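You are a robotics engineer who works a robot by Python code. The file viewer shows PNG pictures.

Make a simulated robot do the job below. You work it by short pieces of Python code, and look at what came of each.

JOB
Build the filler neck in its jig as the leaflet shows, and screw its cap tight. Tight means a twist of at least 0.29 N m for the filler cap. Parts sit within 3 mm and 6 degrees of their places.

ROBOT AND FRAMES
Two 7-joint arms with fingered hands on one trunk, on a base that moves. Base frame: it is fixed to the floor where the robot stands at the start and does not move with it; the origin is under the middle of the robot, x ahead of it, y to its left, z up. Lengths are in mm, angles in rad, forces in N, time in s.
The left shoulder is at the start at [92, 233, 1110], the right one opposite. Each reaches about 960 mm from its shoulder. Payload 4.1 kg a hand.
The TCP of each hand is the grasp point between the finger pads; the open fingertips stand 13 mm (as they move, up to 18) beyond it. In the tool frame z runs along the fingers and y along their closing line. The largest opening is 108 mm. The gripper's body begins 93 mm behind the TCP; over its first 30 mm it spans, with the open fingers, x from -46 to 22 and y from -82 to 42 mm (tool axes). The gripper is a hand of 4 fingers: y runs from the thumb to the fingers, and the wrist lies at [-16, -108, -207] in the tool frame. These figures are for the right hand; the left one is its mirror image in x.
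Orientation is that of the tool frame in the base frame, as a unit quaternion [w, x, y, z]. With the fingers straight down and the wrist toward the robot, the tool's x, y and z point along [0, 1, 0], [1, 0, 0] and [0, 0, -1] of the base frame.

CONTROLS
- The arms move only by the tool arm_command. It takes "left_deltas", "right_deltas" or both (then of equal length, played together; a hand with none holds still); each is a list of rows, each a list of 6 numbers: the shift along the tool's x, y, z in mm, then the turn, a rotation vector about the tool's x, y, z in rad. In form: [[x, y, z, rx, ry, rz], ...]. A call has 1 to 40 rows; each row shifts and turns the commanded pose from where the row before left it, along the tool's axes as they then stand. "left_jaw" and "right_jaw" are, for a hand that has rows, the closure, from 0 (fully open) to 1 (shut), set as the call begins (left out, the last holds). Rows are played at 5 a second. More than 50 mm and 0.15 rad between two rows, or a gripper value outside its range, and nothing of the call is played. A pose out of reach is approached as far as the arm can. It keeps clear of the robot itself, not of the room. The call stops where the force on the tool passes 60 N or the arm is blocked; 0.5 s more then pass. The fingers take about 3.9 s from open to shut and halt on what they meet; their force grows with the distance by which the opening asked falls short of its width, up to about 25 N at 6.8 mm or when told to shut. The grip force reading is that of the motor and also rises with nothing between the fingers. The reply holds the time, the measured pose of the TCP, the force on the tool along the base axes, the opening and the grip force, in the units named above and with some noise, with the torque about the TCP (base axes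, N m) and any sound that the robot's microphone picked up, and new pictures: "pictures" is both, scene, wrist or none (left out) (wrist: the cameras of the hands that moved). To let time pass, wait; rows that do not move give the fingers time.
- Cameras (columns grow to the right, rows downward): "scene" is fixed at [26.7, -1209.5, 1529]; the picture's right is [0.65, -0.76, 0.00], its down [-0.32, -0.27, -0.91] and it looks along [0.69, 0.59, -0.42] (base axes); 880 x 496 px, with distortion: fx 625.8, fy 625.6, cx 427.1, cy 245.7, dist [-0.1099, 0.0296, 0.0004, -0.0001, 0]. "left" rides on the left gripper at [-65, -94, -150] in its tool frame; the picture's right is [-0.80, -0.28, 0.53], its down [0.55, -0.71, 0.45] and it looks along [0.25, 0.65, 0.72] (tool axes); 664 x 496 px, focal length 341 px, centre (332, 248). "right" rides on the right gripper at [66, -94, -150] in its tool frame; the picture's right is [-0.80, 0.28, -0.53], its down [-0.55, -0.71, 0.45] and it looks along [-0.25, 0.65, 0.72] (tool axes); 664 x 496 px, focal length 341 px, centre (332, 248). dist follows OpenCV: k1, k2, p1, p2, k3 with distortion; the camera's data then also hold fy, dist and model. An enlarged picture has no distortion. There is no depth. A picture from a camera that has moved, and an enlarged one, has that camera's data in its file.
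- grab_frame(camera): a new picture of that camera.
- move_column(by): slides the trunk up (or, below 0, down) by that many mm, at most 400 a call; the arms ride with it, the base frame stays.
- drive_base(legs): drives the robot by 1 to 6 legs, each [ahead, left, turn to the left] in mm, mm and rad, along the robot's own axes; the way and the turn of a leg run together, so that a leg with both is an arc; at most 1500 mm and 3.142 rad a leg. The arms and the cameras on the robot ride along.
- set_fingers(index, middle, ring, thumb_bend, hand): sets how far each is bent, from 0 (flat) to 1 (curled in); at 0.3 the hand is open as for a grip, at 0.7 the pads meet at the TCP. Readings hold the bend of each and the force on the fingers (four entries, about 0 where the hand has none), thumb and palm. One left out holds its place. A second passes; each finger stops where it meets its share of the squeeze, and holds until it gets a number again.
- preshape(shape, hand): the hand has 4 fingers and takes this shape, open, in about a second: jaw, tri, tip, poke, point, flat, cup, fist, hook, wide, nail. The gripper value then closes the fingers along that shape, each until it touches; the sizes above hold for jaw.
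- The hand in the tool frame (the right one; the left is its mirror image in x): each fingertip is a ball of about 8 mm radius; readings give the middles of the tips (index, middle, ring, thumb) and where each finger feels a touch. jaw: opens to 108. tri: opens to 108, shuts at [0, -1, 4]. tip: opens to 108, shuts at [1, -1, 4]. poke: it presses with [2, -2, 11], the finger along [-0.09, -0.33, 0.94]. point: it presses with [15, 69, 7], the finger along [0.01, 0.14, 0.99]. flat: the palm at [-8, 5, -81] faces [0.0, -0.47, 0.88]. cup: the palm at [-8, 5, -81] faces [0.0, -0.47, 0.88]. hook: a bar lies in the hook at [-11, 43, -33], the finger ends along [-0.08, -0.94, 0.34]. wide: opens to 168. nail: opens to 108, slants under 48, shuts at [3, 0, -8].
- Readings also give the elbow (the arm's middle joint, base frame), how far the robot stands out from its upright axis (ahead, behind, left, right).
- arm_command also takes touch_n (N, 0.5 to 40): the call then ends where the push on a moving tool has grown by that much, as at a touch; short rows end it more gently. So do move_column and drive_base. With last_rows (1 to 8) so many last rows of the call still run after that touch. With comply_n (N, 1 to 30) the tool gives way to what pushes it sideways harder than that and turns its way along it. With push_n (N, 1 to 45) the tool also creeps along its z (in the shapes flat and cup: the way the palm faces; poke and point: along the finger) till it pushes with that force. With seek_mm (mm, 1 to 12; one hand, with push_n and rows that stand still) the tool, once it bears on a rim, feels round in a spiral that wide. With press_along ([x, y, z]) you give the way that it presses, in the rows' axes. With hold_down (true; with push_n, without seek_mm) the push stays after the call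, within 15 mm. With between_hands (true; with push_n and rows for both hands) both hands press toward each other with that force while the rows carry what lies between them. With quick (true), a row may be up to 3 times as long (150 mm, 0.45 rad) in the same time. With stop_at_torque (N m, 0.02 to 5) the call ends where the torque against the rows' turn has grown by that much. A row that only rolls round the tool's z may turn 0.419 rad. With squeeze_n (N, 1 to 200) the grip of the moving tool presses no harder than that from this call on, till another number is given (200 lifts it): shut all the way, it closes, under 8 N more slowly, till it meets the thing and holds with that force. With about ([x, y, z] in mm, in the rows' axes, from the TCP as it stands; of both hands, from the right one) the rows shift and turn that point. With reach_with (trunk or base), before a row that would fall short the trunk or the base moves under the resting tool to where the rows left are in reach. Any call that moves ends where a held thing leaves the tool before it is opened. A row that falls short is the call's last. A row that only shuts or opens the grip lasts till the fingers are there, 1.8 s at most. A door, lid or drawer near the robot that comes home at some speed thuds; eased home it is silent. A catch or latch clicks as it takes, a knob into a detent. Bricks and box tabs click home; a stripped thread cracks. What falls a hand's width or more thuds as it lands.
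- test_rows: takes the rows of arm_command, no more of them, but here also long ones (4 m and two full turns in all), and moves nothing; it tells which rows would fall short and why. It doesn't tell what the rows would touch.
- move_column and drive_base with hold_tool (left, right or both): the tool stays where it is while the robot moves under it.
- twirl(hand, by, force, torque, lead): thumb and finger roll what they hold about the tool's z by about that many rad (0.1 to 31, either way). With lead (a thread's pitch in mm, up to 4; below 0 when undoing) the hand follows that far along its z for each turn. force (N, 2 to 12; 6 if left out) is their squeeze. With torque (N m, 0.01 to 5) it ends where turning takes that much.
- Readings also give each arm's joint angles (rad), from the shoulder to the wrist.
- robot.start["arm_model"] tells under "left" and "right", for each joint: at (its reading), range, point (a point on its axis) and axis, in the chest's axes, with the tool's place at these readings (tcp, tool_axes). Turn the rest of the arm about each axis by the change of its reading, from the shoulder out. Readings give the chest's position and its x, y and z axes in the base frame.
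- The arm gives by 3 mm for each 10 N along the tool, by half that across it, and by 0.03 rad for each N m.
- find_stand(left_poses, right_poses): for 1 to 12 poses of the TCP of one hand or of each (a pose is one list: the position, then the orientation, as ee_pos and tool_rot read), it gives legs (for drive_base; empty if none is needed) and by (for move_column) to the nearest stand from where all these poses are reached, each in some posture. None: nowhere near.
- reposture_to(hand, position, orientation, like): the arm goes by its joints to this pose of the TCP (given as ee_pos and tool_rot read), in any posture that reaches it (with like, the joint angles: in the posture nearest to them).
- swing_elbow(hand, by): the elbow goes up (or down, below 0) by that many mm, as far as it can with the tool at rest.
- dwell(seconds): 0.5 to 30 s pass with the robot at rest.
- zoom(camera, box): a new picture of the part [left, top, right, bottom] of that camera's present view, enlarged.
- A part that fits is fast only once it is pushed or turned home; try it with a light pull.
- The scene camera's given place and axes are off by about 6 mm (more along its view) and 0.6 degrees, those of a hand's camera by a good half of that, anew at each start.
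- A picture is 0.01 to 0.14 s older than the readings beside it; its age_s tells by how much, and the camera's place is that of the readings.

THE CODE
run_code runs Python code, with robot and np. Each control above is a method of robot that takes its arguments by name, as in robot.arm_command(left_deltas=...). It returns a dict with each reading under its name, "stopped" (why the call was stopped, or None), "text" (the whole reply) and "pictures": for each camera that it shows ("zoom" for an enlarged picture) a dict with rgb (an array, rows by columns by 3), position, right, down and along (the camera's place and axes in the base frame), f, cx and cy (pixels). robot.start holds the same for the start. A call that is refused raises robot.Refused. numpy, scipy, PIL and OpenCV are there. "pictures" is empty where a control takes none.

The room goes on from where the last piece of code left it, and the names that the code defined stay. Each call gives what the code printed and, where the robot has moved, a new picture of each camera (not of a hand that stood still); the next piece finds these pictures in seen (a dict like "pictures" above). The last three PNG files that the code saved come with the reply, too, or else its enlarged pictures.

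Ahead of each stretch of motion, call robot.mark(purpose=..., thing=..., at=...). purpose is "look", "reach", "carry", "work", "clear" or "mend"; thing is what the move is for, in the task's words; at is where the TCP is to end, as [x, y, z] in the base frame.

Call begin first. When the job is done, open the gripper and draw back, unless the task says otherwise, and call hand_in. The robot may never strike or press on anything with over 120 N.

Request:
begin()

```text
The code runs in /workdir/runs/start0.
t: 0.0
left_ee_pos: [683.3, 51.5, 1138.6]
left_tool_rot: [-0.001, 0.707, 0.707, 0.001]
left_contact_force: [0.6, 0.1, 0.3]
left_moment: [0.02, -0.01, 0.04]
left_gripper_width: 107.8
left_grip_force: 0.0
left_shape: jaw
left_bend: [0.3, 0.3, 0.3, 0.3]
left_finger forces: [0.1, 0.1, 0.0, 0.0, 0.0, 0.0]
left_fingertips: [[-8.6, 61.4, 3.7], [9.6, 60.5, 4.0], [28.2, 62.1, -0.3], [7.5, -60.8, 2.0]]
left_joint angles: [1.484, 0.557, -0.661, 1.724, 0.951, -1.981, 1.124]
left_elbow: [467.2, 312.9, 1126.0]
right_ee_pos: [507.8, -387.2, 1228.9]
right_tool_rot: [-0.001, 0.707, 0.707, 0.001]
right_contact_force: [-0.4, -0.2, 0.6]
right_moment: [-0.02, -0.01, -0.03]
right_gripper_width: 108.1
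right_grip_force: 0.1
right_shape: jaw
right_bend: [0.3, 0.3, 0.3, 0.3]
right_finger forces: [0.0, 0.0, 0.0, 0.1, 0.1, 0.0]
right_fingertips: [[8.9, 60.9, 3.8], [-9.8, 61.8, 4.1], [-28.0, 61.6, 0.2], [-7.4, -61.1, 1.6]]
right_joint angles: [1.257, 1.552, -0.298, 2.068, 1.674, -1.822, 0.866]
right_elbow: [225.4, -582.6, 1200.3]
trunk travel left (down, up): [-598.0, 342.0]
robot x, y, heading: [1.6, -0.3, 0.002]
stands out: [765.0, 289.0, 384.0, 661.0]
chest position: [5.5, -0.6, 1091.1]
chest axes: [[1.0, 0.0, -0.004], [0.0, 1.0, 0.0015], [0.004, -0.0015, 1.0]]
at 0 s; pictures: scene, right, left
```

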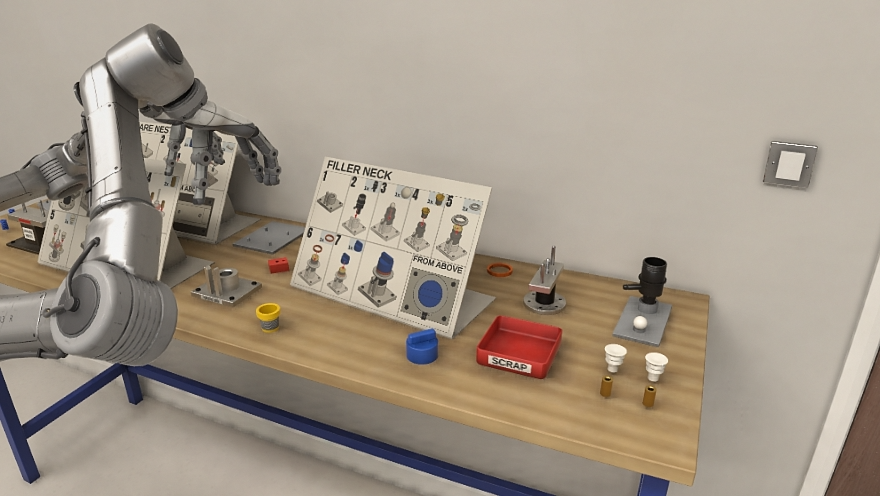

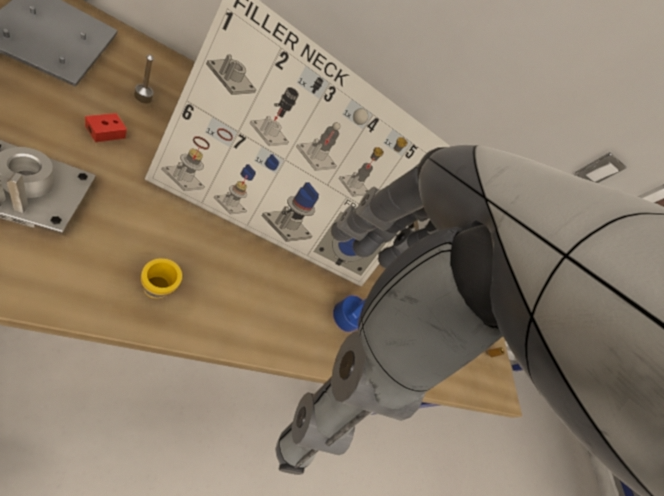

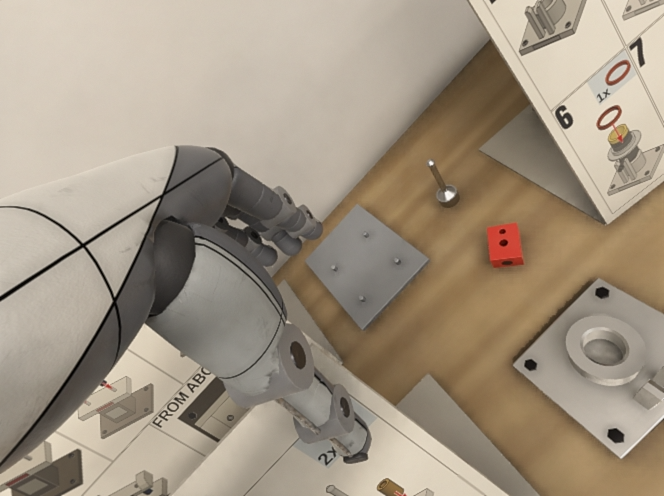

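```python
from PIL import Image
import cv2
def save(p,name):
    Image.fromarray(p['rgb']).save(name)
r=robot.zoom(camera='scene',box=[285,150,505,340])
print(r['text']); z=r['pictures']['zoom']; print(z['rgb'].shape, {k:v for k,v in z.items() if k!='rgb'})
save(z,'a.png')
r=robot.zoom(camera='right',box=[140,0,440,290]); save(r['pictures']['zoom'],'b.png')
r=robot.zoom(camera='scene',box=[470,230,720,420]); save(r['pictures']['zoom'],'c.png')
print(robot.start.keys())
print(robot.start['arm_model'])
for c,p in robot.start['pictures'].items(): print(c,{k:v for k,v in p.items() if k!='rgb'})
```

```text
2.60 times; it has an f, cx and cy of its own
(497, 880, 3) {'position': array([   26.7, -1209.5,  1529. ]), 'right': array([ 0.6516, -0.7586,  0.    ]), 'down': array([-0.3161, -0.2715, -0.9091]), 'along': array([ 0.6896,  0.5923, -0.4167]), 'f': 1624.7, 'cx': 524.3, 'cy': 250.6, 'age_s': 0.094}
dict_keys(['stopped', 'text', 't', 'left_ee_pos', 'left_tool_rot', 'left_contact_force', 'left_moment', 'left_gripper_width', 'left_grip_force', 'left_shape', 'left_bend', 'left_finger forces', 'left_fingertips', 'left_joint angles', 'left_elbow', 'right_ee_pos', 'right_tool_rot', 'right_contact_force', 'right_moment', 'right_gripper_width', 'right_grip_force', 'right_shape', 'right_bend', 'right_finger forces', 'right_fingertips', 'right_joint angles', 'right_elbow', 'trunk travel left (down, up)', 'robot x, y, heading', 'stands out', 'chest position', 'chest axes', 'pictures', 'arm_model'])
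{'left': {'at': [1.48266, 0.55676, -0.66078, 1.72491, 0.95155, -1.98112, 1.12469], 'range': [[-1.15192, 2.96706], [-0.40143, 2.56563], [-2.56563, 2.56563], [0.03491, 2.51327], [-2.86234, 2.86234], [-2.00713, 2.00713], [-3.00197, 3.00197]], 'point': [[65.6, 167.3, 0.3], [87.2, 235.0, 19.3], [197.9, 265.8, 18.9], [463.1, 312.5, 36.0], [501.8, 229.7, 97.7], [564.7, 72.4, 258.8], [598.1, 72.3, 215.1]], 'axis': [[0.0012, -0.9558, -0.2941], [0.0841, -0.293, 0.9524], [-0.9635, -0.2678, 0.0027], [0.1491, -0.5449, -0.8251], [-0.072, 0.8263, -0.5587], [-0.7165, -0.4325, -0.5473], [-0.6076, 0.0014, 0.7943]], 'slides': [False, False, False, False, False, False, False], 'tcp': [674.4, 55.8, 52.7], 'tool_axes': [[0.0, 1.0, -0.0018], [1.0, 0.0, 0.0072], [0.0072, -0.0018, -1.0]]}, 'right': {'at': [1.25716, 1.55177, -0.29828, 2.06856, 1.67447, -1.8223, 0.86551], 'range': [[-1.15192, 2.96706], [-0.40143, 2.56563], [-2.56563, 2.56563], [0.03491, 2.51327], [-2.86234, 2.86234], [-2.00713, 2.00713], [-3.00197, 3.00197]], 'point': [[65.6, -164.1, 0.8], [86.2, -233.2, 15.4], [120.4, -340.6, 37.3], [217.7, -580.9, 112.4], [271.1, -523.7, 190.2], [388.5, -400.1, 350.0], [422.0, -400.2, 306.3]], 'axis': [[-0.0012, -0.9549, 0.2969], [-0.3048, -0.2824, -0.9096], [0.2976, -0.9354, 0.1908], [-0.7752, -0.1201, 0.6202], [0.3476, 0.7387, 0.5775], [0.605, -0.6472, 0.4638], [0.6074, -0.0016, -0.7944]], 'slides': [False, False, False, False, False, False, False], 'tcp': [498.2, -384.3, 143.8], 'tool_axes': [[-0.0001, 1.0, -0.0021], [1.0, 0.0001, 0.007], [0.007, -0.0021, -1.0]]}}
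scene {'position': array([   26.7, -1209.5,  1529. ]), 'right': array([ 0.6516, -0.7586,  0.    ]), 'down': array([-0.3161, -0.2715, -0.9091]), 'along': array([ 0.6896,  0.5923, -0.4167]), 'f': 625.8, 'cx': 427.1, 'cy': 245.7, 'fy': 625.6, 'dist': array([-1.099e-01,  2.960e-02,  4.000e-04, -1.000e-04,  0.000e+00]), 'model': 'radial', 'age_s': 0.094}
right {'position': array([ 413. , -323.2, 1379.1]), 'right': array([ 0.2837, -0.7983,  0.5311]), 'down': array([-0.7061, -0.5487, -0.4476]), 'along': array([ 0.6488, -0.248 , -0.7194]), 'f': 340.6, 'cx': 332.0, 'cy': 248.0, 'age_s': 0.04}
left {'position': array([ 588. ,  -13.1, 1288.1]), 'right': array([-0.2827, -0.798 , -0.5323]), 'down': array([-0.7059,  0.5488, -0.4478]), 'along': array([ 0.6495,  0.2492, -0.7184]), 'f': 340.6, 'cx': 332.0, 'cy': 248.0, 'age_s': 0.027}
at 0 s; pictures: a.png, b.png, c.png
```

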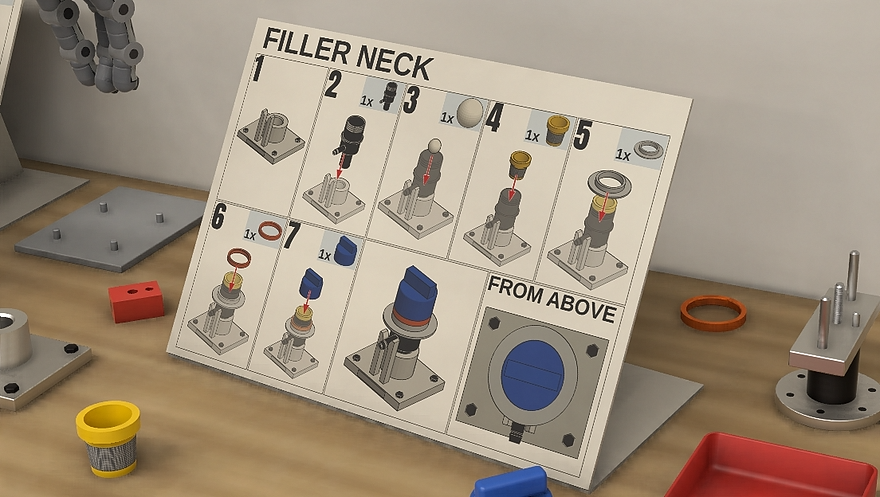

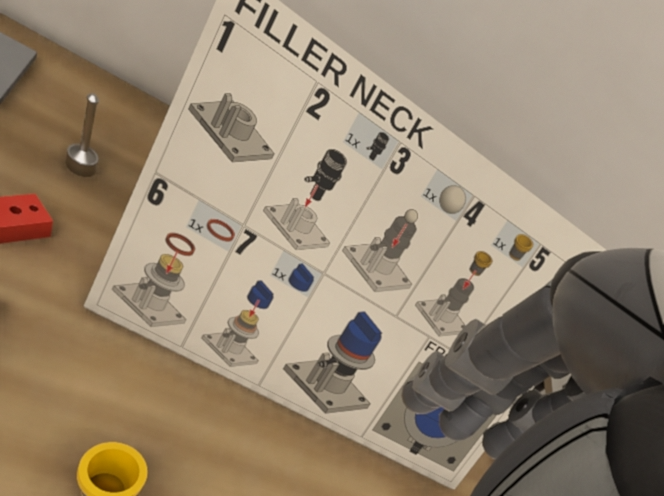

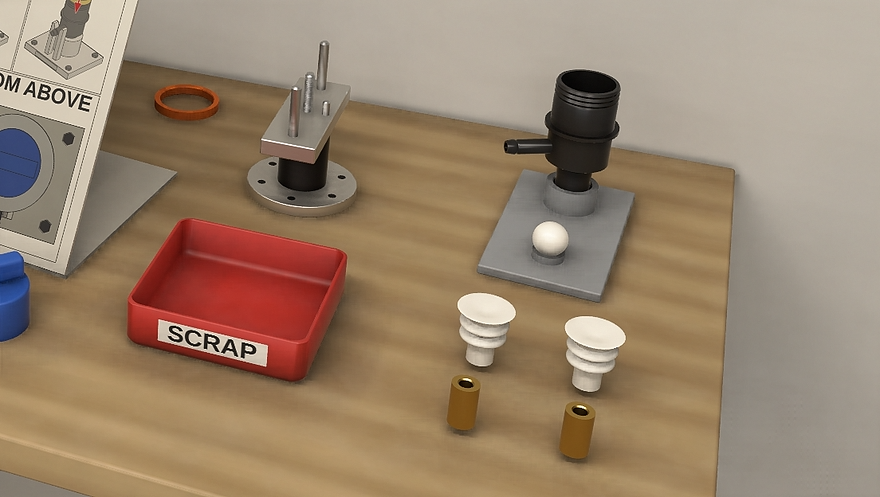

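```python
def Z(cam,box,name):
    r=robot.zoom(camera=cam,box=box); p=r['pictures']['zoom']; save(p,name); return p
Z('scene',[310,165,420,245],'a.png')
Z('scene',[385,180,495,265],'b.png')
Z('scene',[285,220,415,315],'c.png')
```

```text
at 0 s; pictures: a.png, b.png, c.png
```

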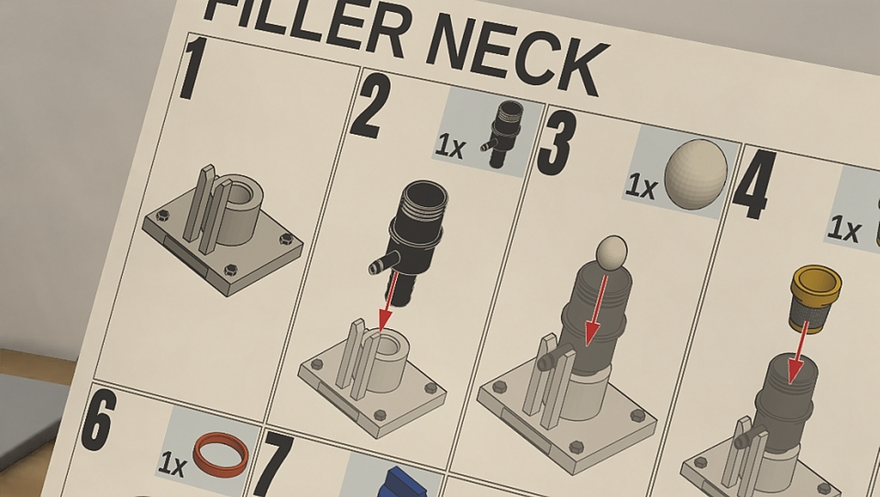

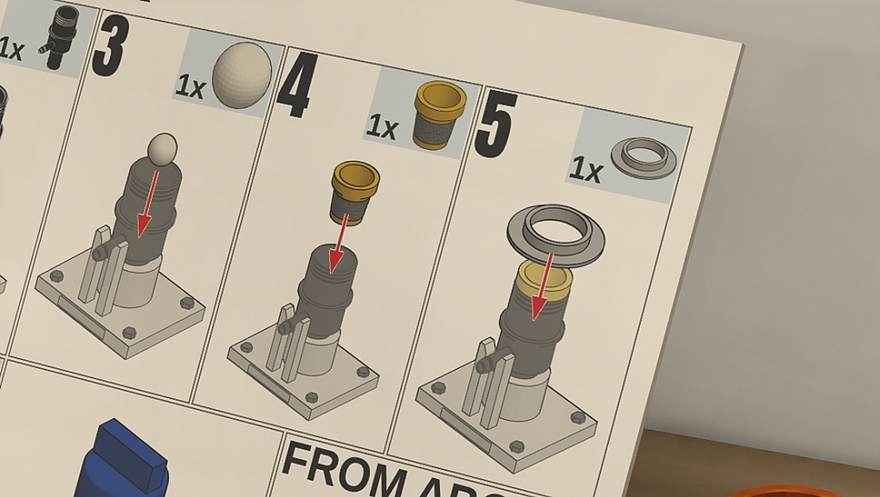

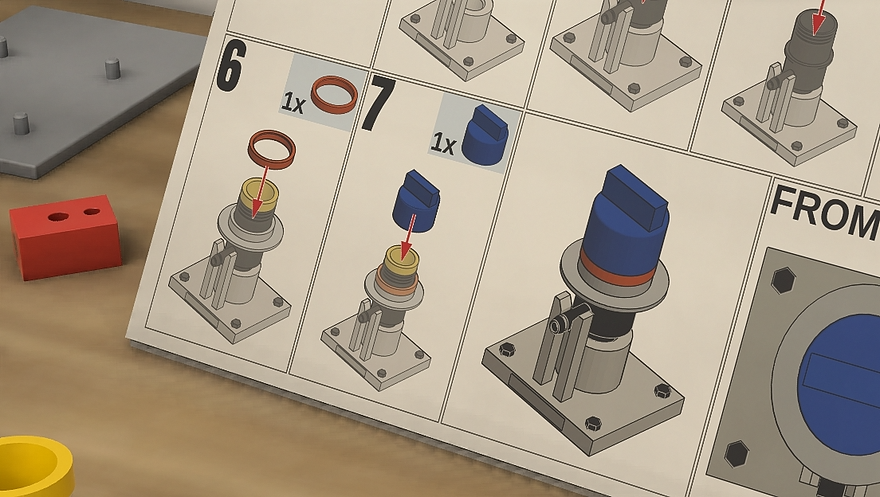

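```python
Z('scene',[0,170,140,270],'a.png')
Z('scene',[170,210,320,340],'b.png')
Z('scene',[350,240,480,335],'c.png')
```

```text
at 0 s; pictures: a.png, b.png, c.png
```

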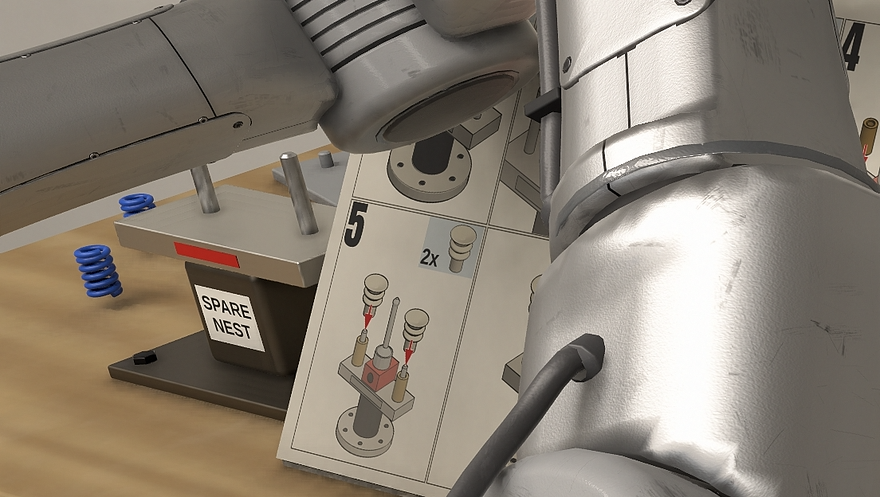

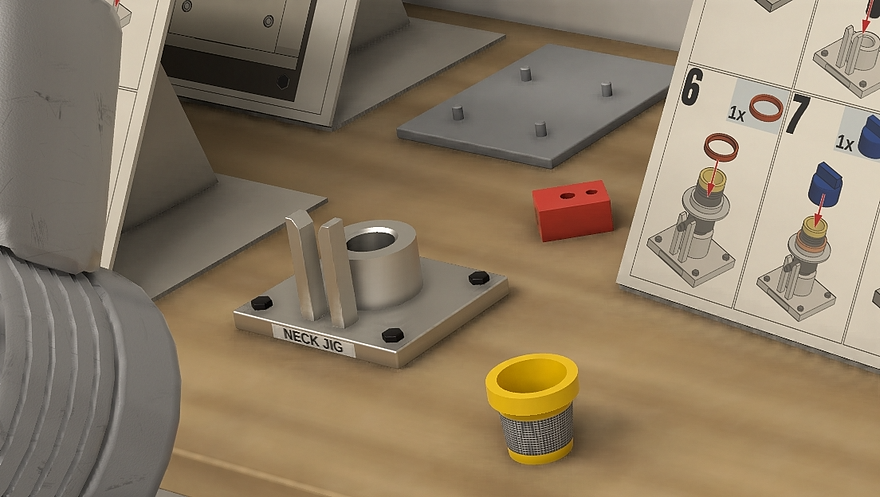

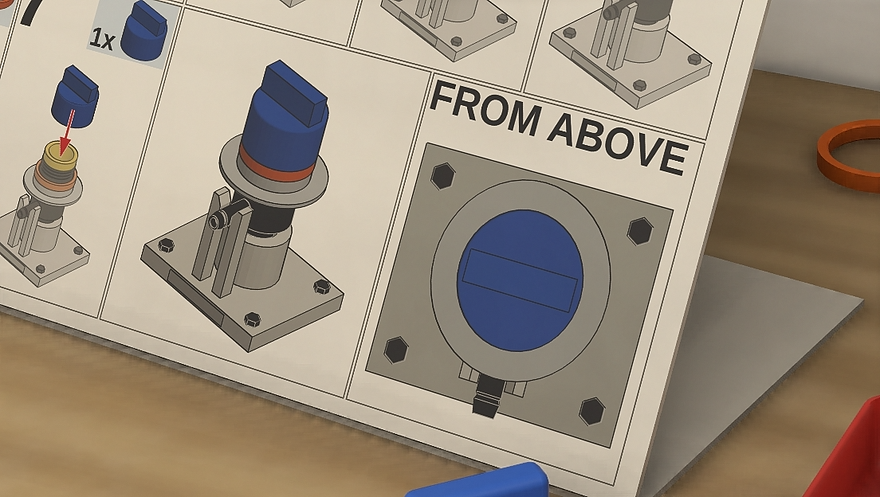

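```python
Z('left',[400,0,664,240],'a.png')
Z('left',[480,260,664,470],'b.png')
Z('scene',[0,100,290,300],'c.png')
```

```text
at 0 s; pictures: a.png, b.png, c.png
```

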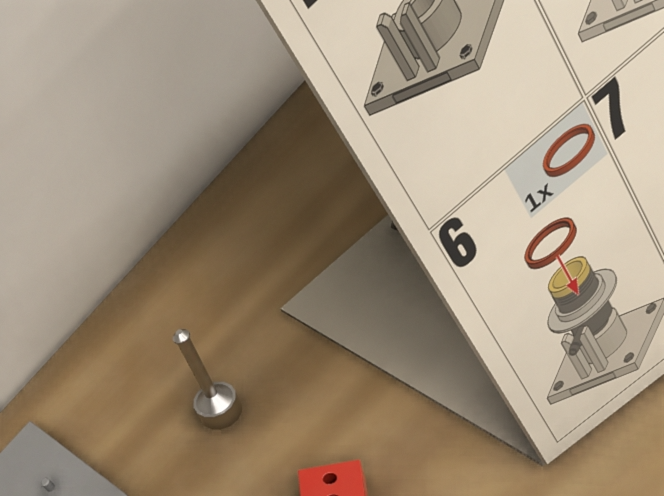

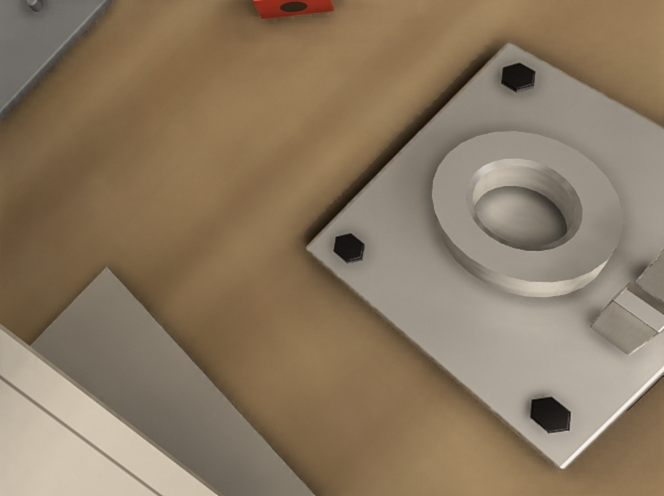

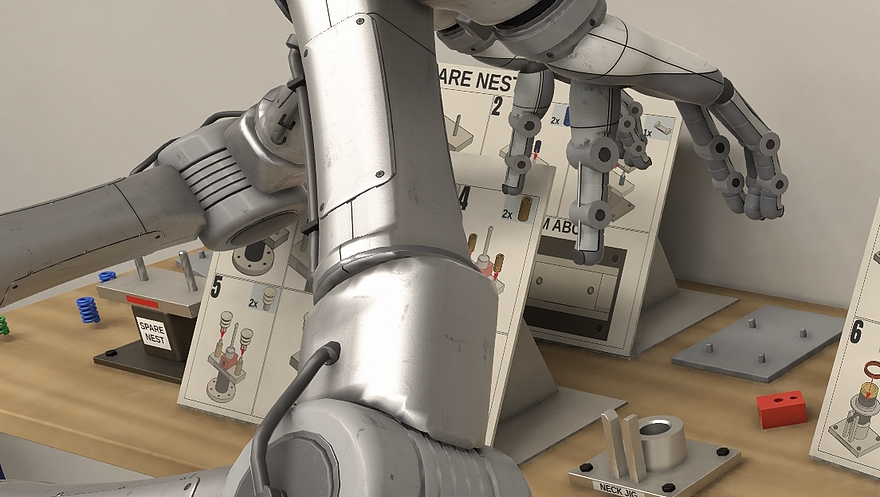

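```python
from scipy.spatial.transform import Rotation as Rot
np.set_printoptions(precision=3,suppress=True,linewidth=160)
def ray(p,u,v):
    if 'dist' in p and p.get('dist') is not None:
        K=np.array([[p['f'],0,p['cx']],[0,p.get('fy',p['f']),p['cy']],[0,0,1]])
        x,y=cv2.undistortPoints(np.array([[[u,v]]],float),K,np.array(p['dist'],float))[0,0]
    else:
        x=(u-p['cx'])/p['f']; y=(v-p['cy'])/p['f']
    d=np.array(p['along'])+x*np.array(p['right'])+y*np.array(p['down'])
    return np.array(p['position'],float),d/np.linalg.norm(d)
def onz(p,u,v,z):
    o,d=ray(p,u,v); return o+d*(z-o[2])/d[2]
def tri(obs):
    A=np.zeros((3,3));b=np.zeros(3);rs=[]
    for p,u,v in obs:
        o,d=ray(p,u,v);M=np.eye(3)-np.outer(d,d);A+=M;b+=M@o;rs.append((o,M))
    X=np.linalg.solve(A,b)
    return X,[round(float(np.linalg.norm(M@(X-o))),1) for o,M in rs]
def proj(p,X):
    X=np.atleast_2d(X)-p['position']
    z=X@p['along'];x=X@p['right']/z;y=X@p['down']/z
    if 'dist' in p and p.get('dist') is not None:
        k1,k2,p1,p2,k3=p['dist'];r2=x*x+y*y;s=1+k1*r2+k2*r2**2
        x,y=x*s+2*p1*x*y+p2*(r2+2*x*x),y*s+p1*(r2+2*y*y)+2*p2*x*y
    return np.stack([p['cx']+p['f']*x,p['cy']+p['f']*y],1)
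sj0=Z('scene',[180,250,275,310],'a.png')
lj0=Z('left',[500,270,664,465],'b.png')
rj0=Z('right',[0,130,130,240],'c.png')
```

```text
at 0 s; pictures: a.png, b.png, c.png
```

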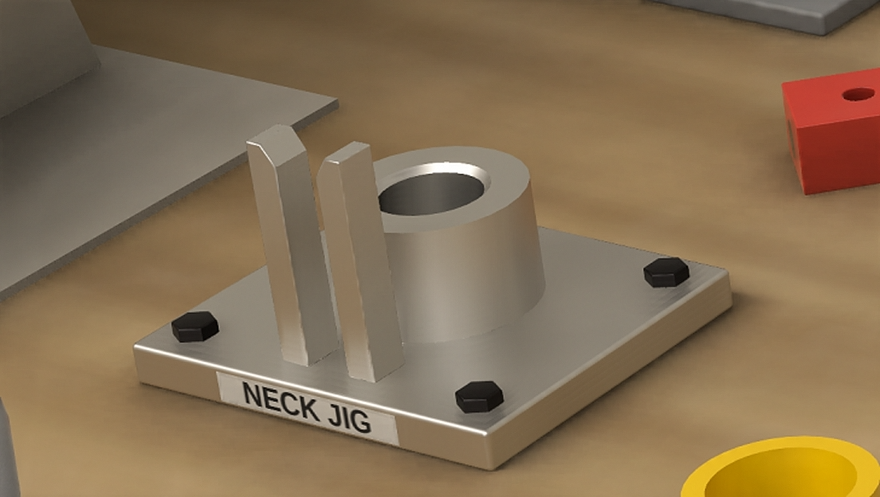

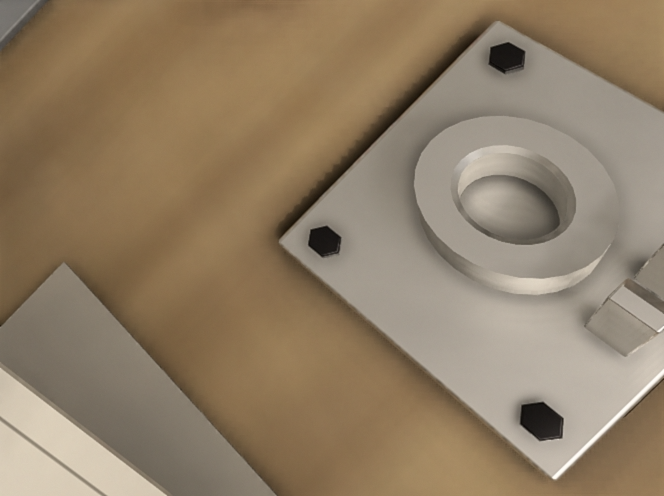

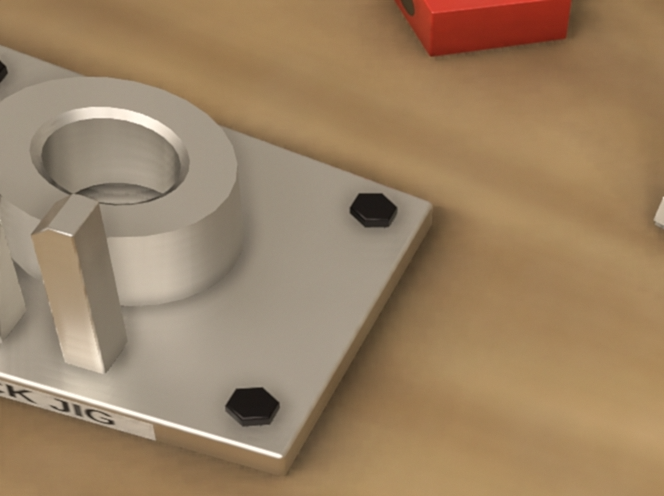

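```python
print('far right bolt',tri([(sj0,666,267),(lj0,506,56),(rj0,373,206)]))
print('near right bolt',tri([(sj0,479,391),(rj0,252,402)]))
print('near left bolt',tri([(sj0,194,321),(lj0,541,420)]))
print('corner far right',tri([(sj0,728,270),(lj0,498,21),(rj0,432,205)]))
print('corner near right',tri([(sj0,490,433),(rj0,285,458)]))
print('corner near left',tri([(sj0,135,346),(lj0,555,478)]))
print('socket',tri([(sj0,431,189),(lj0,514,195),(rj0,109,156)]))
print('socket LR',tri([(lj0,514,195),(rj0,109,156)]))
print('bolt LR',tri([(lj0,506,56),(rj0,373,206)]))
ss0=Z('scene',[235,290,315,340],'a.png')
rs0=Z('right',[120,240,210,310],'b.png')
sc0=Z('scene',[385,320,465,370],'c.png')
```

```text
far right bolt (array([ 702.281, -112.92 ,  881.604]), [7.2, 6.0, 11.1])
near right bolt (array([ 639.075, -117.963,  864.016]), [4.3, 4.3])
near left bolt (array([599.503, -48.082, 877.564]), [4.2, 4.2])
corner far right (array([ 716.361, -121.283,  877.671]), [6.8, 5.9, 10.7])
corner near right (array([ 630.369, -135.165,  861.368]), [4.6, 4.6])
corner near left (array([585.039, -40.956, 873.514]), [4.8, 4.8])
socket (array([654.877, -76.09 , 911.651]), [9.0, 5.8, 12.1])
socket LR (array([646.171, -76.083, 934.649]), [2.6, 2.6])
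bolt LR (array([ 692.519, -111.794,  904.729]), [2.6, 2.6])
at 0 s; pictures: a.png, b.png, c.png
```

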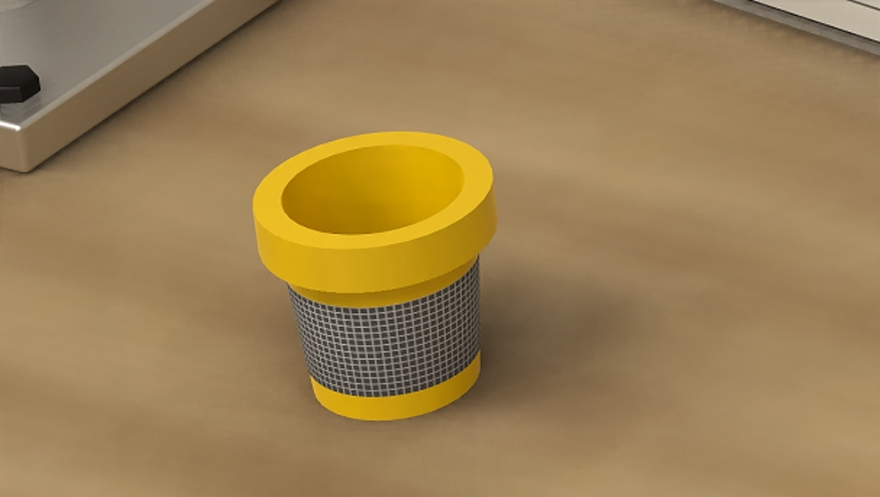

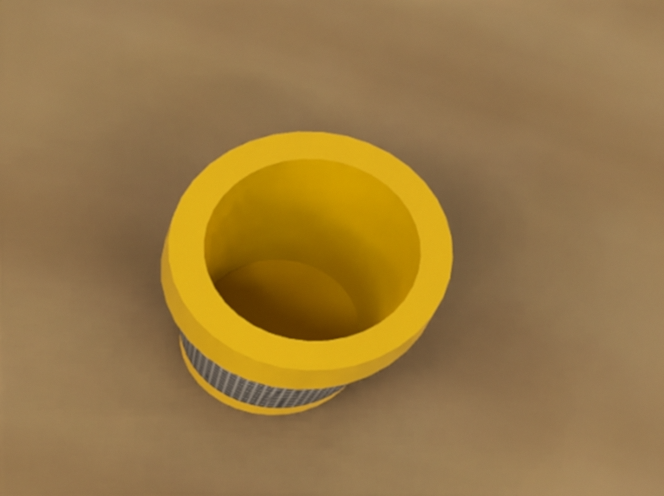

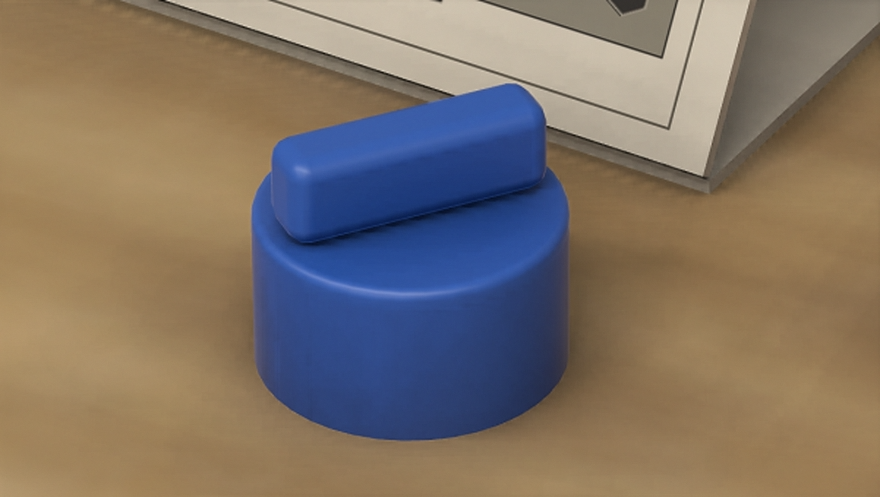

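```python
S=robot.start['pictures']['scene'];R0=robot.start['pictures']['right'];L0=robot.start['pictures']['left']
print('strainer top',tri([(ss0,373,190),(rs0,311,250)]))
for n,(u,v,z) in dict(cap=(422,354,855),ring=(499,271,858),neckstand=(648,308,862),ball=(640,323,880),tableFR=(695,471,855),tableBR=(709,295,855),leafFR=(452,338,855),leafFL=(291,286,855),leafBR=(495,298,855),gripperjig=(545,302,860),scrap=(519,355,855)).items():
    print(n,onz(S,u,v,z))
print('leaf TL',tri([(S,325,156),(R0,226,-8)]))
print('leaf FL',tri([(S,291,286),(R0,146,180),(L0,609,224)]))
print('leaf FR',tri([(S,452,338),(R0,361,286)]))
sn0=Z('scene',[605,250,690,350],'a.png')
sr0=Z('scene',[470,240,570,320],'b.png')
sh0=Z('scene',[160,110,300,215],'c.png')
```

```text
strainer top (array([ 627.513, -274.214,  900.658]), [3.1, 3.1])
cap [ 765.007 -562.728  855.   ]
ring [1138.995 -478.602  858.   ]
neckstand [1195.504 -825.051  862.   ]
ball [1096.803 -846.885  880.   ]
tableFR [  794.598 -1070.955   855.   ]
tableBR [1353.573 -905.784  855.   ]
leafFR [ 844.629 -571.283  855.   ]
leafFL [ 773.07  -159.865  855.   ]
leafBR [1030.446 -543.384  855.   ]
gripperjig [1078.531 -640.72   860.   ]
scrap [ 880.651 -703.687  855.   ]
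leaf TL (array([ 924.779, -129.444, 1121.33 ]), [0.6, 0.6])
leaf FL (array([ 762.751, -169.73 ,  869.408]), [6.8, 10.8, 6.8])
leaf FR (array([ 826.929, -586.434,  871.865]), [1.8, 1.8])
at 0 s; pictures: a.png, b.png, c.png
```

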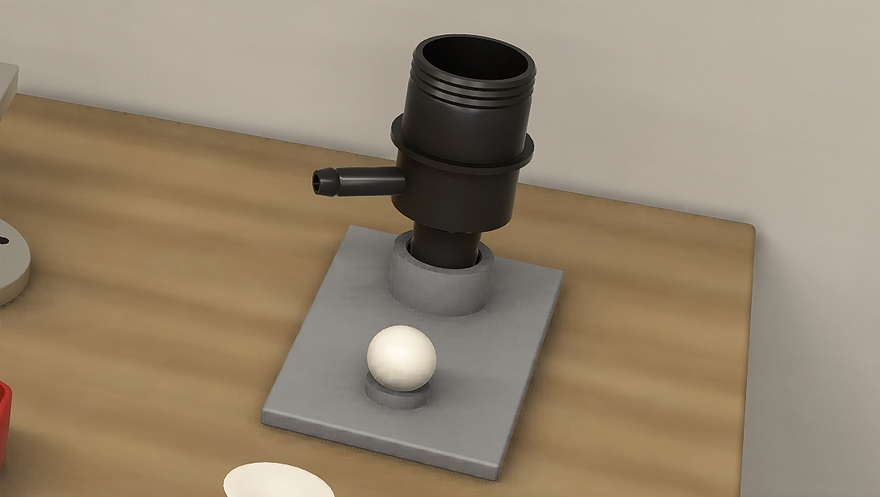

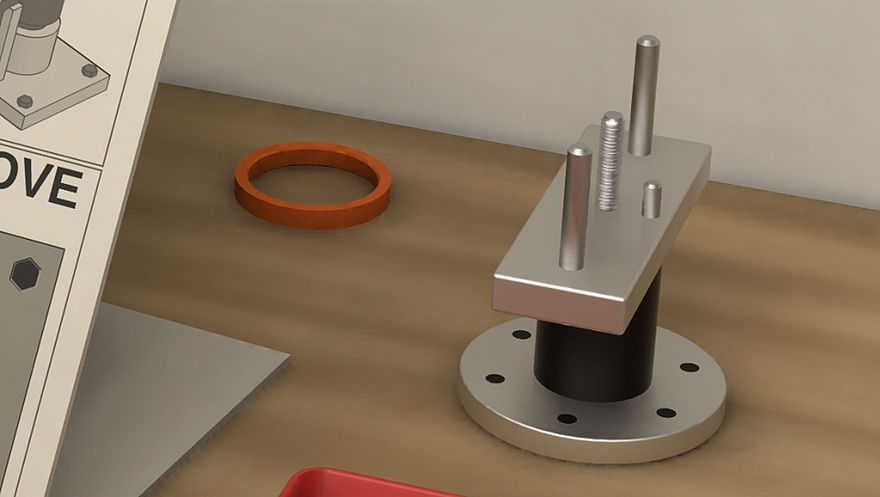

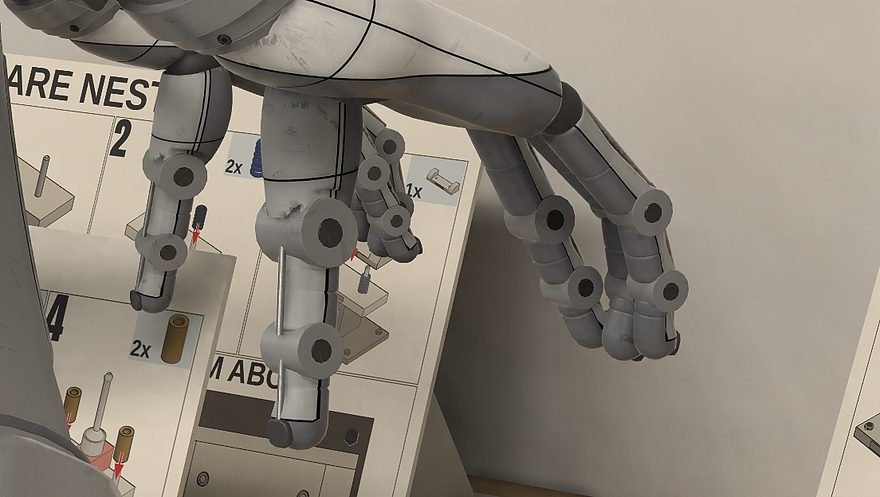

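```python
ld0=Z('left',[510,60,620,150],'a.png')
st0=Z('scene',[0,300,440,496],'b.png')
ll0=Z('left',[0,300,560,496],'c.png')
zt=865
for n,(u,v) in dict(front1=(178,330),front2=(400,394),FR=(695,471),BR=(709,295),back1=(565,269),back2=(250,215),l2FL=(38,263),l2FR=(157,293),l2BR=(213,263)).items():
    print(n,onz(S,u,v,zt))
print(onz(R0,0,321,zt),onz(R0,520,415,zt))
print(onz(L0,562,111,zt),onz(L0,479,150,zt),onz(L0,428,375,zt),onz(L0,490,42,zt),onz(L0,330,210,zt))
```

```text
front1 [ 494.907 -151.502  865.   ]
front2 [ 640.71  -621.929  865.   ]
FR [  783.205 -1073.01    865.   ]
BR [1333.886 -910.29   865.   ]
back1 [1237.87  -599.535  865.   ]
back2 [954.299 259.78  865.   ]
l2FL [413.874 404.574 865.   ]
l2FR [542.375  25.818 865.   ]
l2BR [709.986  63.452 865.   ]
[ 498.204 -164.097  865.   ] [  778.59  -1085.671   865.   ]
[ 937.955 -253.659  865.   ] [ 965.296 -143.814  865.   ] [713.291  80.441 865.   ] [1163.897 -289.02   865.   ] [1052.183  109.419  865.   ]
at 0 s; pictures: a.png, b.png, c.png
```

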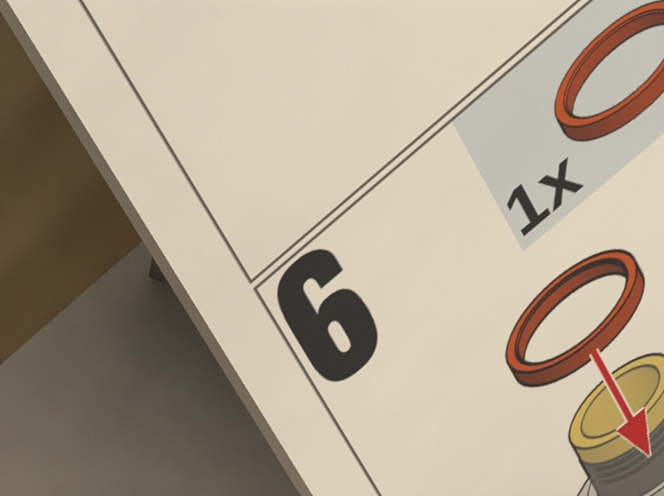

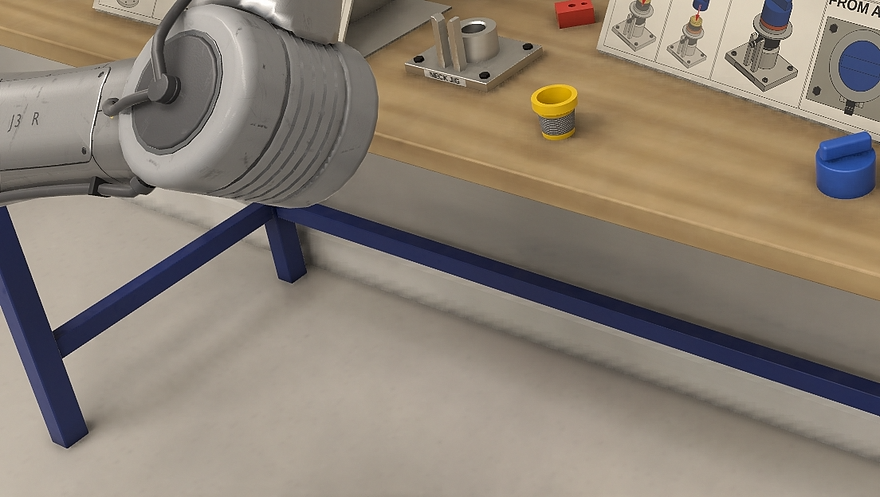

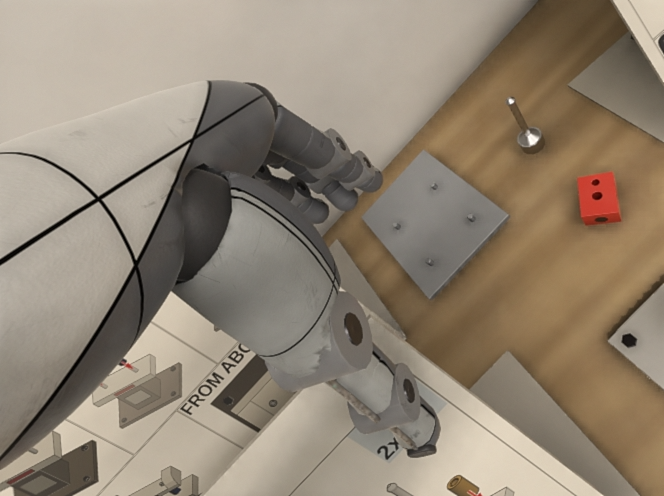

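```python
def ortho(p,z,xr=(250,1400),yr=(-1150,950),s=2.5):
    xs=np.arange(xr[1],xr[0],-s);ys=np.arange(yr[1],yr[0],-s)
    Xg,Yg=np.meshgrid(xs,ys,indexing='ij')
    P=np.stack([Xg.ravel(),Yg.ravel(),np.full(Xg.size,z)],1)
    uv=proj(p,P); d=(P-p['position']); dep=d@p['along']
    bad=(dep<=0)|(dep/np.linalg.norm(d,axis=1)<0.55)
    uv[bad]=-100
    return cv2.remap(p['rgb'],uv[:,0].reshape(Xg.shape).astype('f4'),uv[:,1].reshape(Xg.shape).astype('f4'),cv2.INTER_LINEAR)
for p,n in((S,'a'),(R0,'b'),(L0,'c')):
    im=ortho(p,865).copy()
    for x in range(400,1400,200):
        r_=int((1400-x)/2.5);cv2.line(im,(0,r_),(im.shape[1],r_),(0,255,255),1);cv2.putText(im,str(x),(0,r_),0,.4,(0,255,0))
    for y in range(-1000,950,200):
        c_=int((950-y)/2.5);cv2.line(im,(c_,0),(c_,im.shape[0]),(0,255,255),1);cv2.putText(im,str(y),(c_,10),0,.4,(0,255,0))
    Image.fromarray(im).save(n+'.png')
```

```text
at 0 s; pictures: a.png, b.png, c.png
```

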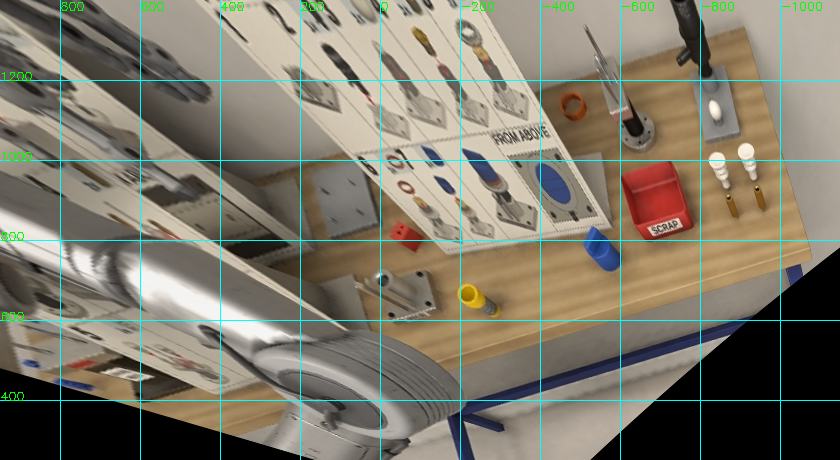

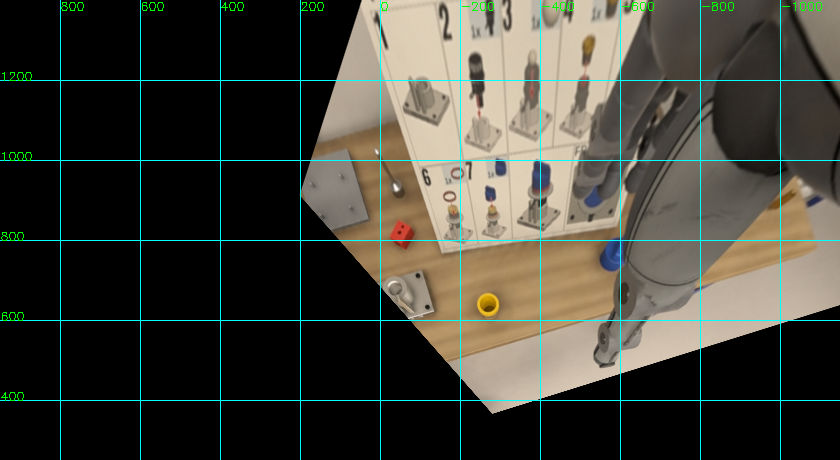

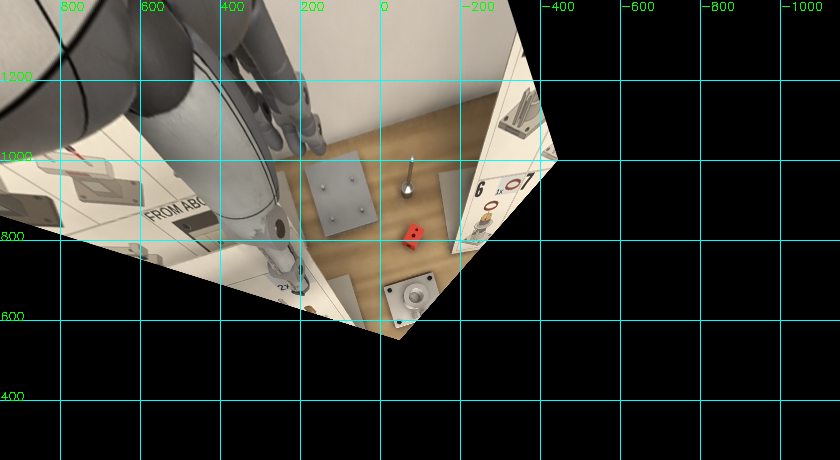

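```python
from scipy.optimize import least_squares
AM=robot.start['arm_model']
def Rz(a): return Rot.from_rotvec([0,0,a]).as_matrix()
RD=np.array([[0,1,0],[1,0,0],[0,0,-1.]]).T
def Rtool(yawdeg): return Rz(np.radians(yawdeg))@RD
def quat(R):
    q=Rot.from_matrix(R).as_quat(); return [float(q[3]),float(q[0]),float(q[1]),float(q[2])]
def mat(q): return Rot.from_quat([q[1],q[2],q[3],q[0]]).as_matrix()
def rod(a,t):
    K=np.array([[0,-a[2],a[1]],[a[2],0,-a[0]],[-a[1],a[0],0]]);return np.eye(3)+np.sin(t)*K+(1-np.cos(t))*K@K
AMn={h:{k:np.array(v,float) for k,v in AM[h].items()} for h in AM}
for h in AMn: AMn[h]['axis']/=np.linalg.norm(AMn[h]['axis'],axis=1)[:,None]
def fk(h,q,cp,cR):
    m=AMn[h];R=cR.copy();t=np.array(cp,float);pts=[];axs=[]
    for i in range(7):
        p=m['point'][i];a=m['axis'][i]
        pts.append(R@p+t);axs.append(R@a)
        Ri=rod(a,q[i]-m['at'][i]);t=t+R@(p-Ri@p);R=R@Ri
    return R@m['tcp']+t,R@m['tool_axes'].T,np.array(pts),np.array(axs)
st=robot.start
cp=np.array(st['chest position']);cR=np.array(st['chest axes']).T
for h in('left','right'):
    P,R,pts,axs=fk(h,st[h+'_joint angles'],cp,cR);print(h,P,st[h+'_ee_pos']);print(pts); print((pts-P)@R)
im=S['rgb'].copy()
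for h in('left','right'):
    P,R,pts,axs=fk(h,st[h+'_joint angles'],cp,cR)
    for i in range(3,7):
        a,b,c=proj(S,np.array([pts[i],pts[i]+50*axs[i],pts[i]-50*axs[i]])).astype(int)
        cv2.circle(im,tuple(a),3,(255,0,0),-1);cv2.line(im,tuple(a),tuple(b),(0,255,0),1);cv2.line(im,tuple(a),tuple(c),(0,0,255),1)
    for t in st[h+'_fingertips']:
        a=proj(S,np.array(st[h+'_ee_pos'])+mat(st[h+'_tool_rot'])@np.array(t))[0].astype(int);cv2.circle(im,tuple(a),2,(255,255,0),-1)
Image.fromarray(im[:400,:400]).resize((1000,1000)).save('a.png')
print(robot.find_stand(right_poses=[[1180,-830,980]+quat(Rtool(10)),[1090,-850,890]+quat(Rtool(10)),[650,-76,1000]+quat(Rtool(70)),[627,-274,900]+quat(Rtool(70)),[1125,-490,875]+quat(Rtool(65)),[755,-570,900]+quat(Rtool(60))]]))
```

```text
Traceback (most recent call last):
  File "code10", line 34
    print(robot.find_stand(right_poses=[[1180,-830,980]+quat(Rtool(10)),[1090,-850,890]+quat(Rtool(10)),[650,-76,1000]+quat(Rtool(70)),[627,-274,900]+quat(Rtool(70)),[1125,-490,875]+quat(Rtool(65)),[755,-570,900]+quat(Rtool(60))]]))
                                                                                                                                                                                                                                     ^
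SyntaxError: closing parenthesis ']' does not match opening parenthesis '('
at 0 s; pictures: none, as the robot has not moved
```

```python
from scipy.optimize import least_squares
AM=robot.start['arm_model']
def Rz(a): return Rot.from_rotvec([0,0,a]).as_matrix()
RD=np.array([[0,1,0],[1,0,0],[0,0,-1.]]).T
def Rtool(yawdeg): return Rz(np.radians(yawdeg))@RD
def quat(R):
    q=Rot.from_matrix(R).as_quat(); return [float(q[3]),float(q[0]),float(q[1]),float(q[2])]
def mat(q): return Rot.from_quat([q[1],q[2],q[3],q[0]]).as_matrix()
def rod(a,t):
    K=np.array([[0,-a[2],a[1]],[a[2],0,-a[0]],[-a[1],a[0],0]]);return np.eye(3)+np.sin(t)*K+(1-np.cos(t))*K@K
AMn={h:{k:np.array(v,float) for k,v in AM[h].items()} for h in AM}
for h in AMn: AMn[h]['axis']/=np.linalg.norm(AMn[h]['axis'],axis=1)[:,None]
def fk(h,q,cp,cR):
    m=AMn[h];R=cR.copy();t=np.array(cp,float);pts=[];axs=[]
    for i in range(7):
        p=m['point'][i];a=m['axis'][i]
        pts.append(R@p+t);axs.append(R@a)
        Ri=rod(a,q[i]-m['at'][i]);t=t+R@(p-Ri@p);R=R@Ri
    return R@m['tcp']+t,R@m['tool_axes'].T,np.array(pts),np.array(axs)
st=robot.start
cp=np.array(st['chest position']);cR=np.array(st['chest axes']).T
for h in('left','right'):
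    P,R,pts,axs=fk(h,st[h+'_joint angles'],cp,cR);print(h,P,st[h+'_ee_pos']);print(pts); print((pts-P)@R)
im=S['rgb'].copy()
for h in('left','right'):
    P,R,pts,axs=fk(h,st[h+'_joint angles'],cp,cR)
    for i in range(3,7):
        a,b,c=proj(S,np.array([pts[i],pts[i]+50*axs[i],pts[i]-50*axs[i]])).astype(int).tolist()
        cv2.circle(im,tuple(a),3,(255,0,0),-1);cv2.line(im,tuple(a),tuple(b),(0,255,0),1);cv2.line(im,tuple(a),tuple(c),(0,0,255),1)
    for t in st[h+'_fingertips']:
        a=proj(S,np.array(st[h+'_ee_pos'])+mat(st[h+'_tool_rot'])@np.array(t))[0].astype(int).tolist();cv2.circle(im,tuple(a),2,(255,255,0),-1)
Image.fromarray(im[:400,:400]).resize((1000,1000)).save('a.png')
PS=[([1180,-830,980],10),([1090,-850,890],10),([650,-76,1000],70),([627,-274,900],70),([1125,-490,875],65),([755,-570,900],60)]
print(robot.find_stand(right_poses=[p+quat(Rtool(y)) for p,y in PS]))
```

```text
left [ 680.318   55.223 1141.932] [683.3, 51.5, 1138.6]
[[  71.101  166.7   1091.389]
 [  92.78   234.362 1110.431]
 [ 203.484  265.145 1109.785]
 [ 468.739  311.77  1126.248]
 [ 507.686  228.894 1187.692]
 [ 571.169   71.387 1348.361]
 [ 604.451   71.382 1304.571]]
[[ 111.64  -609.43    47.82 ]
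 [ 179.3   -587.648   28.886]
 [ 210.051 -476.935   30.037]
 [ 256.605 -211.587   14.776]
 [ 173.728 -172.385  -46.508]
 [  16.23  -108.218 -206.923]
 [  16.208  -75.132 -162.982]]
right [ 504.39  -385.311 1232.548] [507.8, -387.2, 1228.9]
[[  71.103 -164.701 1091.391]
 [  91.761 -233.824 1105.802]
 [ 126.023 -341.264 1127.409]
 [ 223.561 -581.698 1201.773]
 [ 277.296 -524.679 1279.477]
 [ 395.364 -401.46  1439.08 ]
 [ 428.718 -401.497 1395.268]]
[[ 220.169 -434.031  139.615]
 [ 151.068 -413.252  125.268]
 [  43.664 -378.804  103.769]
 [-196.663 -280.754   29.721]
 [-139.58  -226.792  -47.78 ]
 [ -16.221 -108.26  -206.938]
 [ -16.233  -75.065 -163.003]]
{'stopped': None, 'text': 'legs: [[375.0, -450.0, 0.0], [0.0, 0.0, 0.524]]\nby: 200.0', 'legs': [[375.0, -450.0, 0.0], [0.0, 0.0, 0.524]], 'by': 200.0, 'pictures': {}}
at 0 s; pictures: scene, a.png
```

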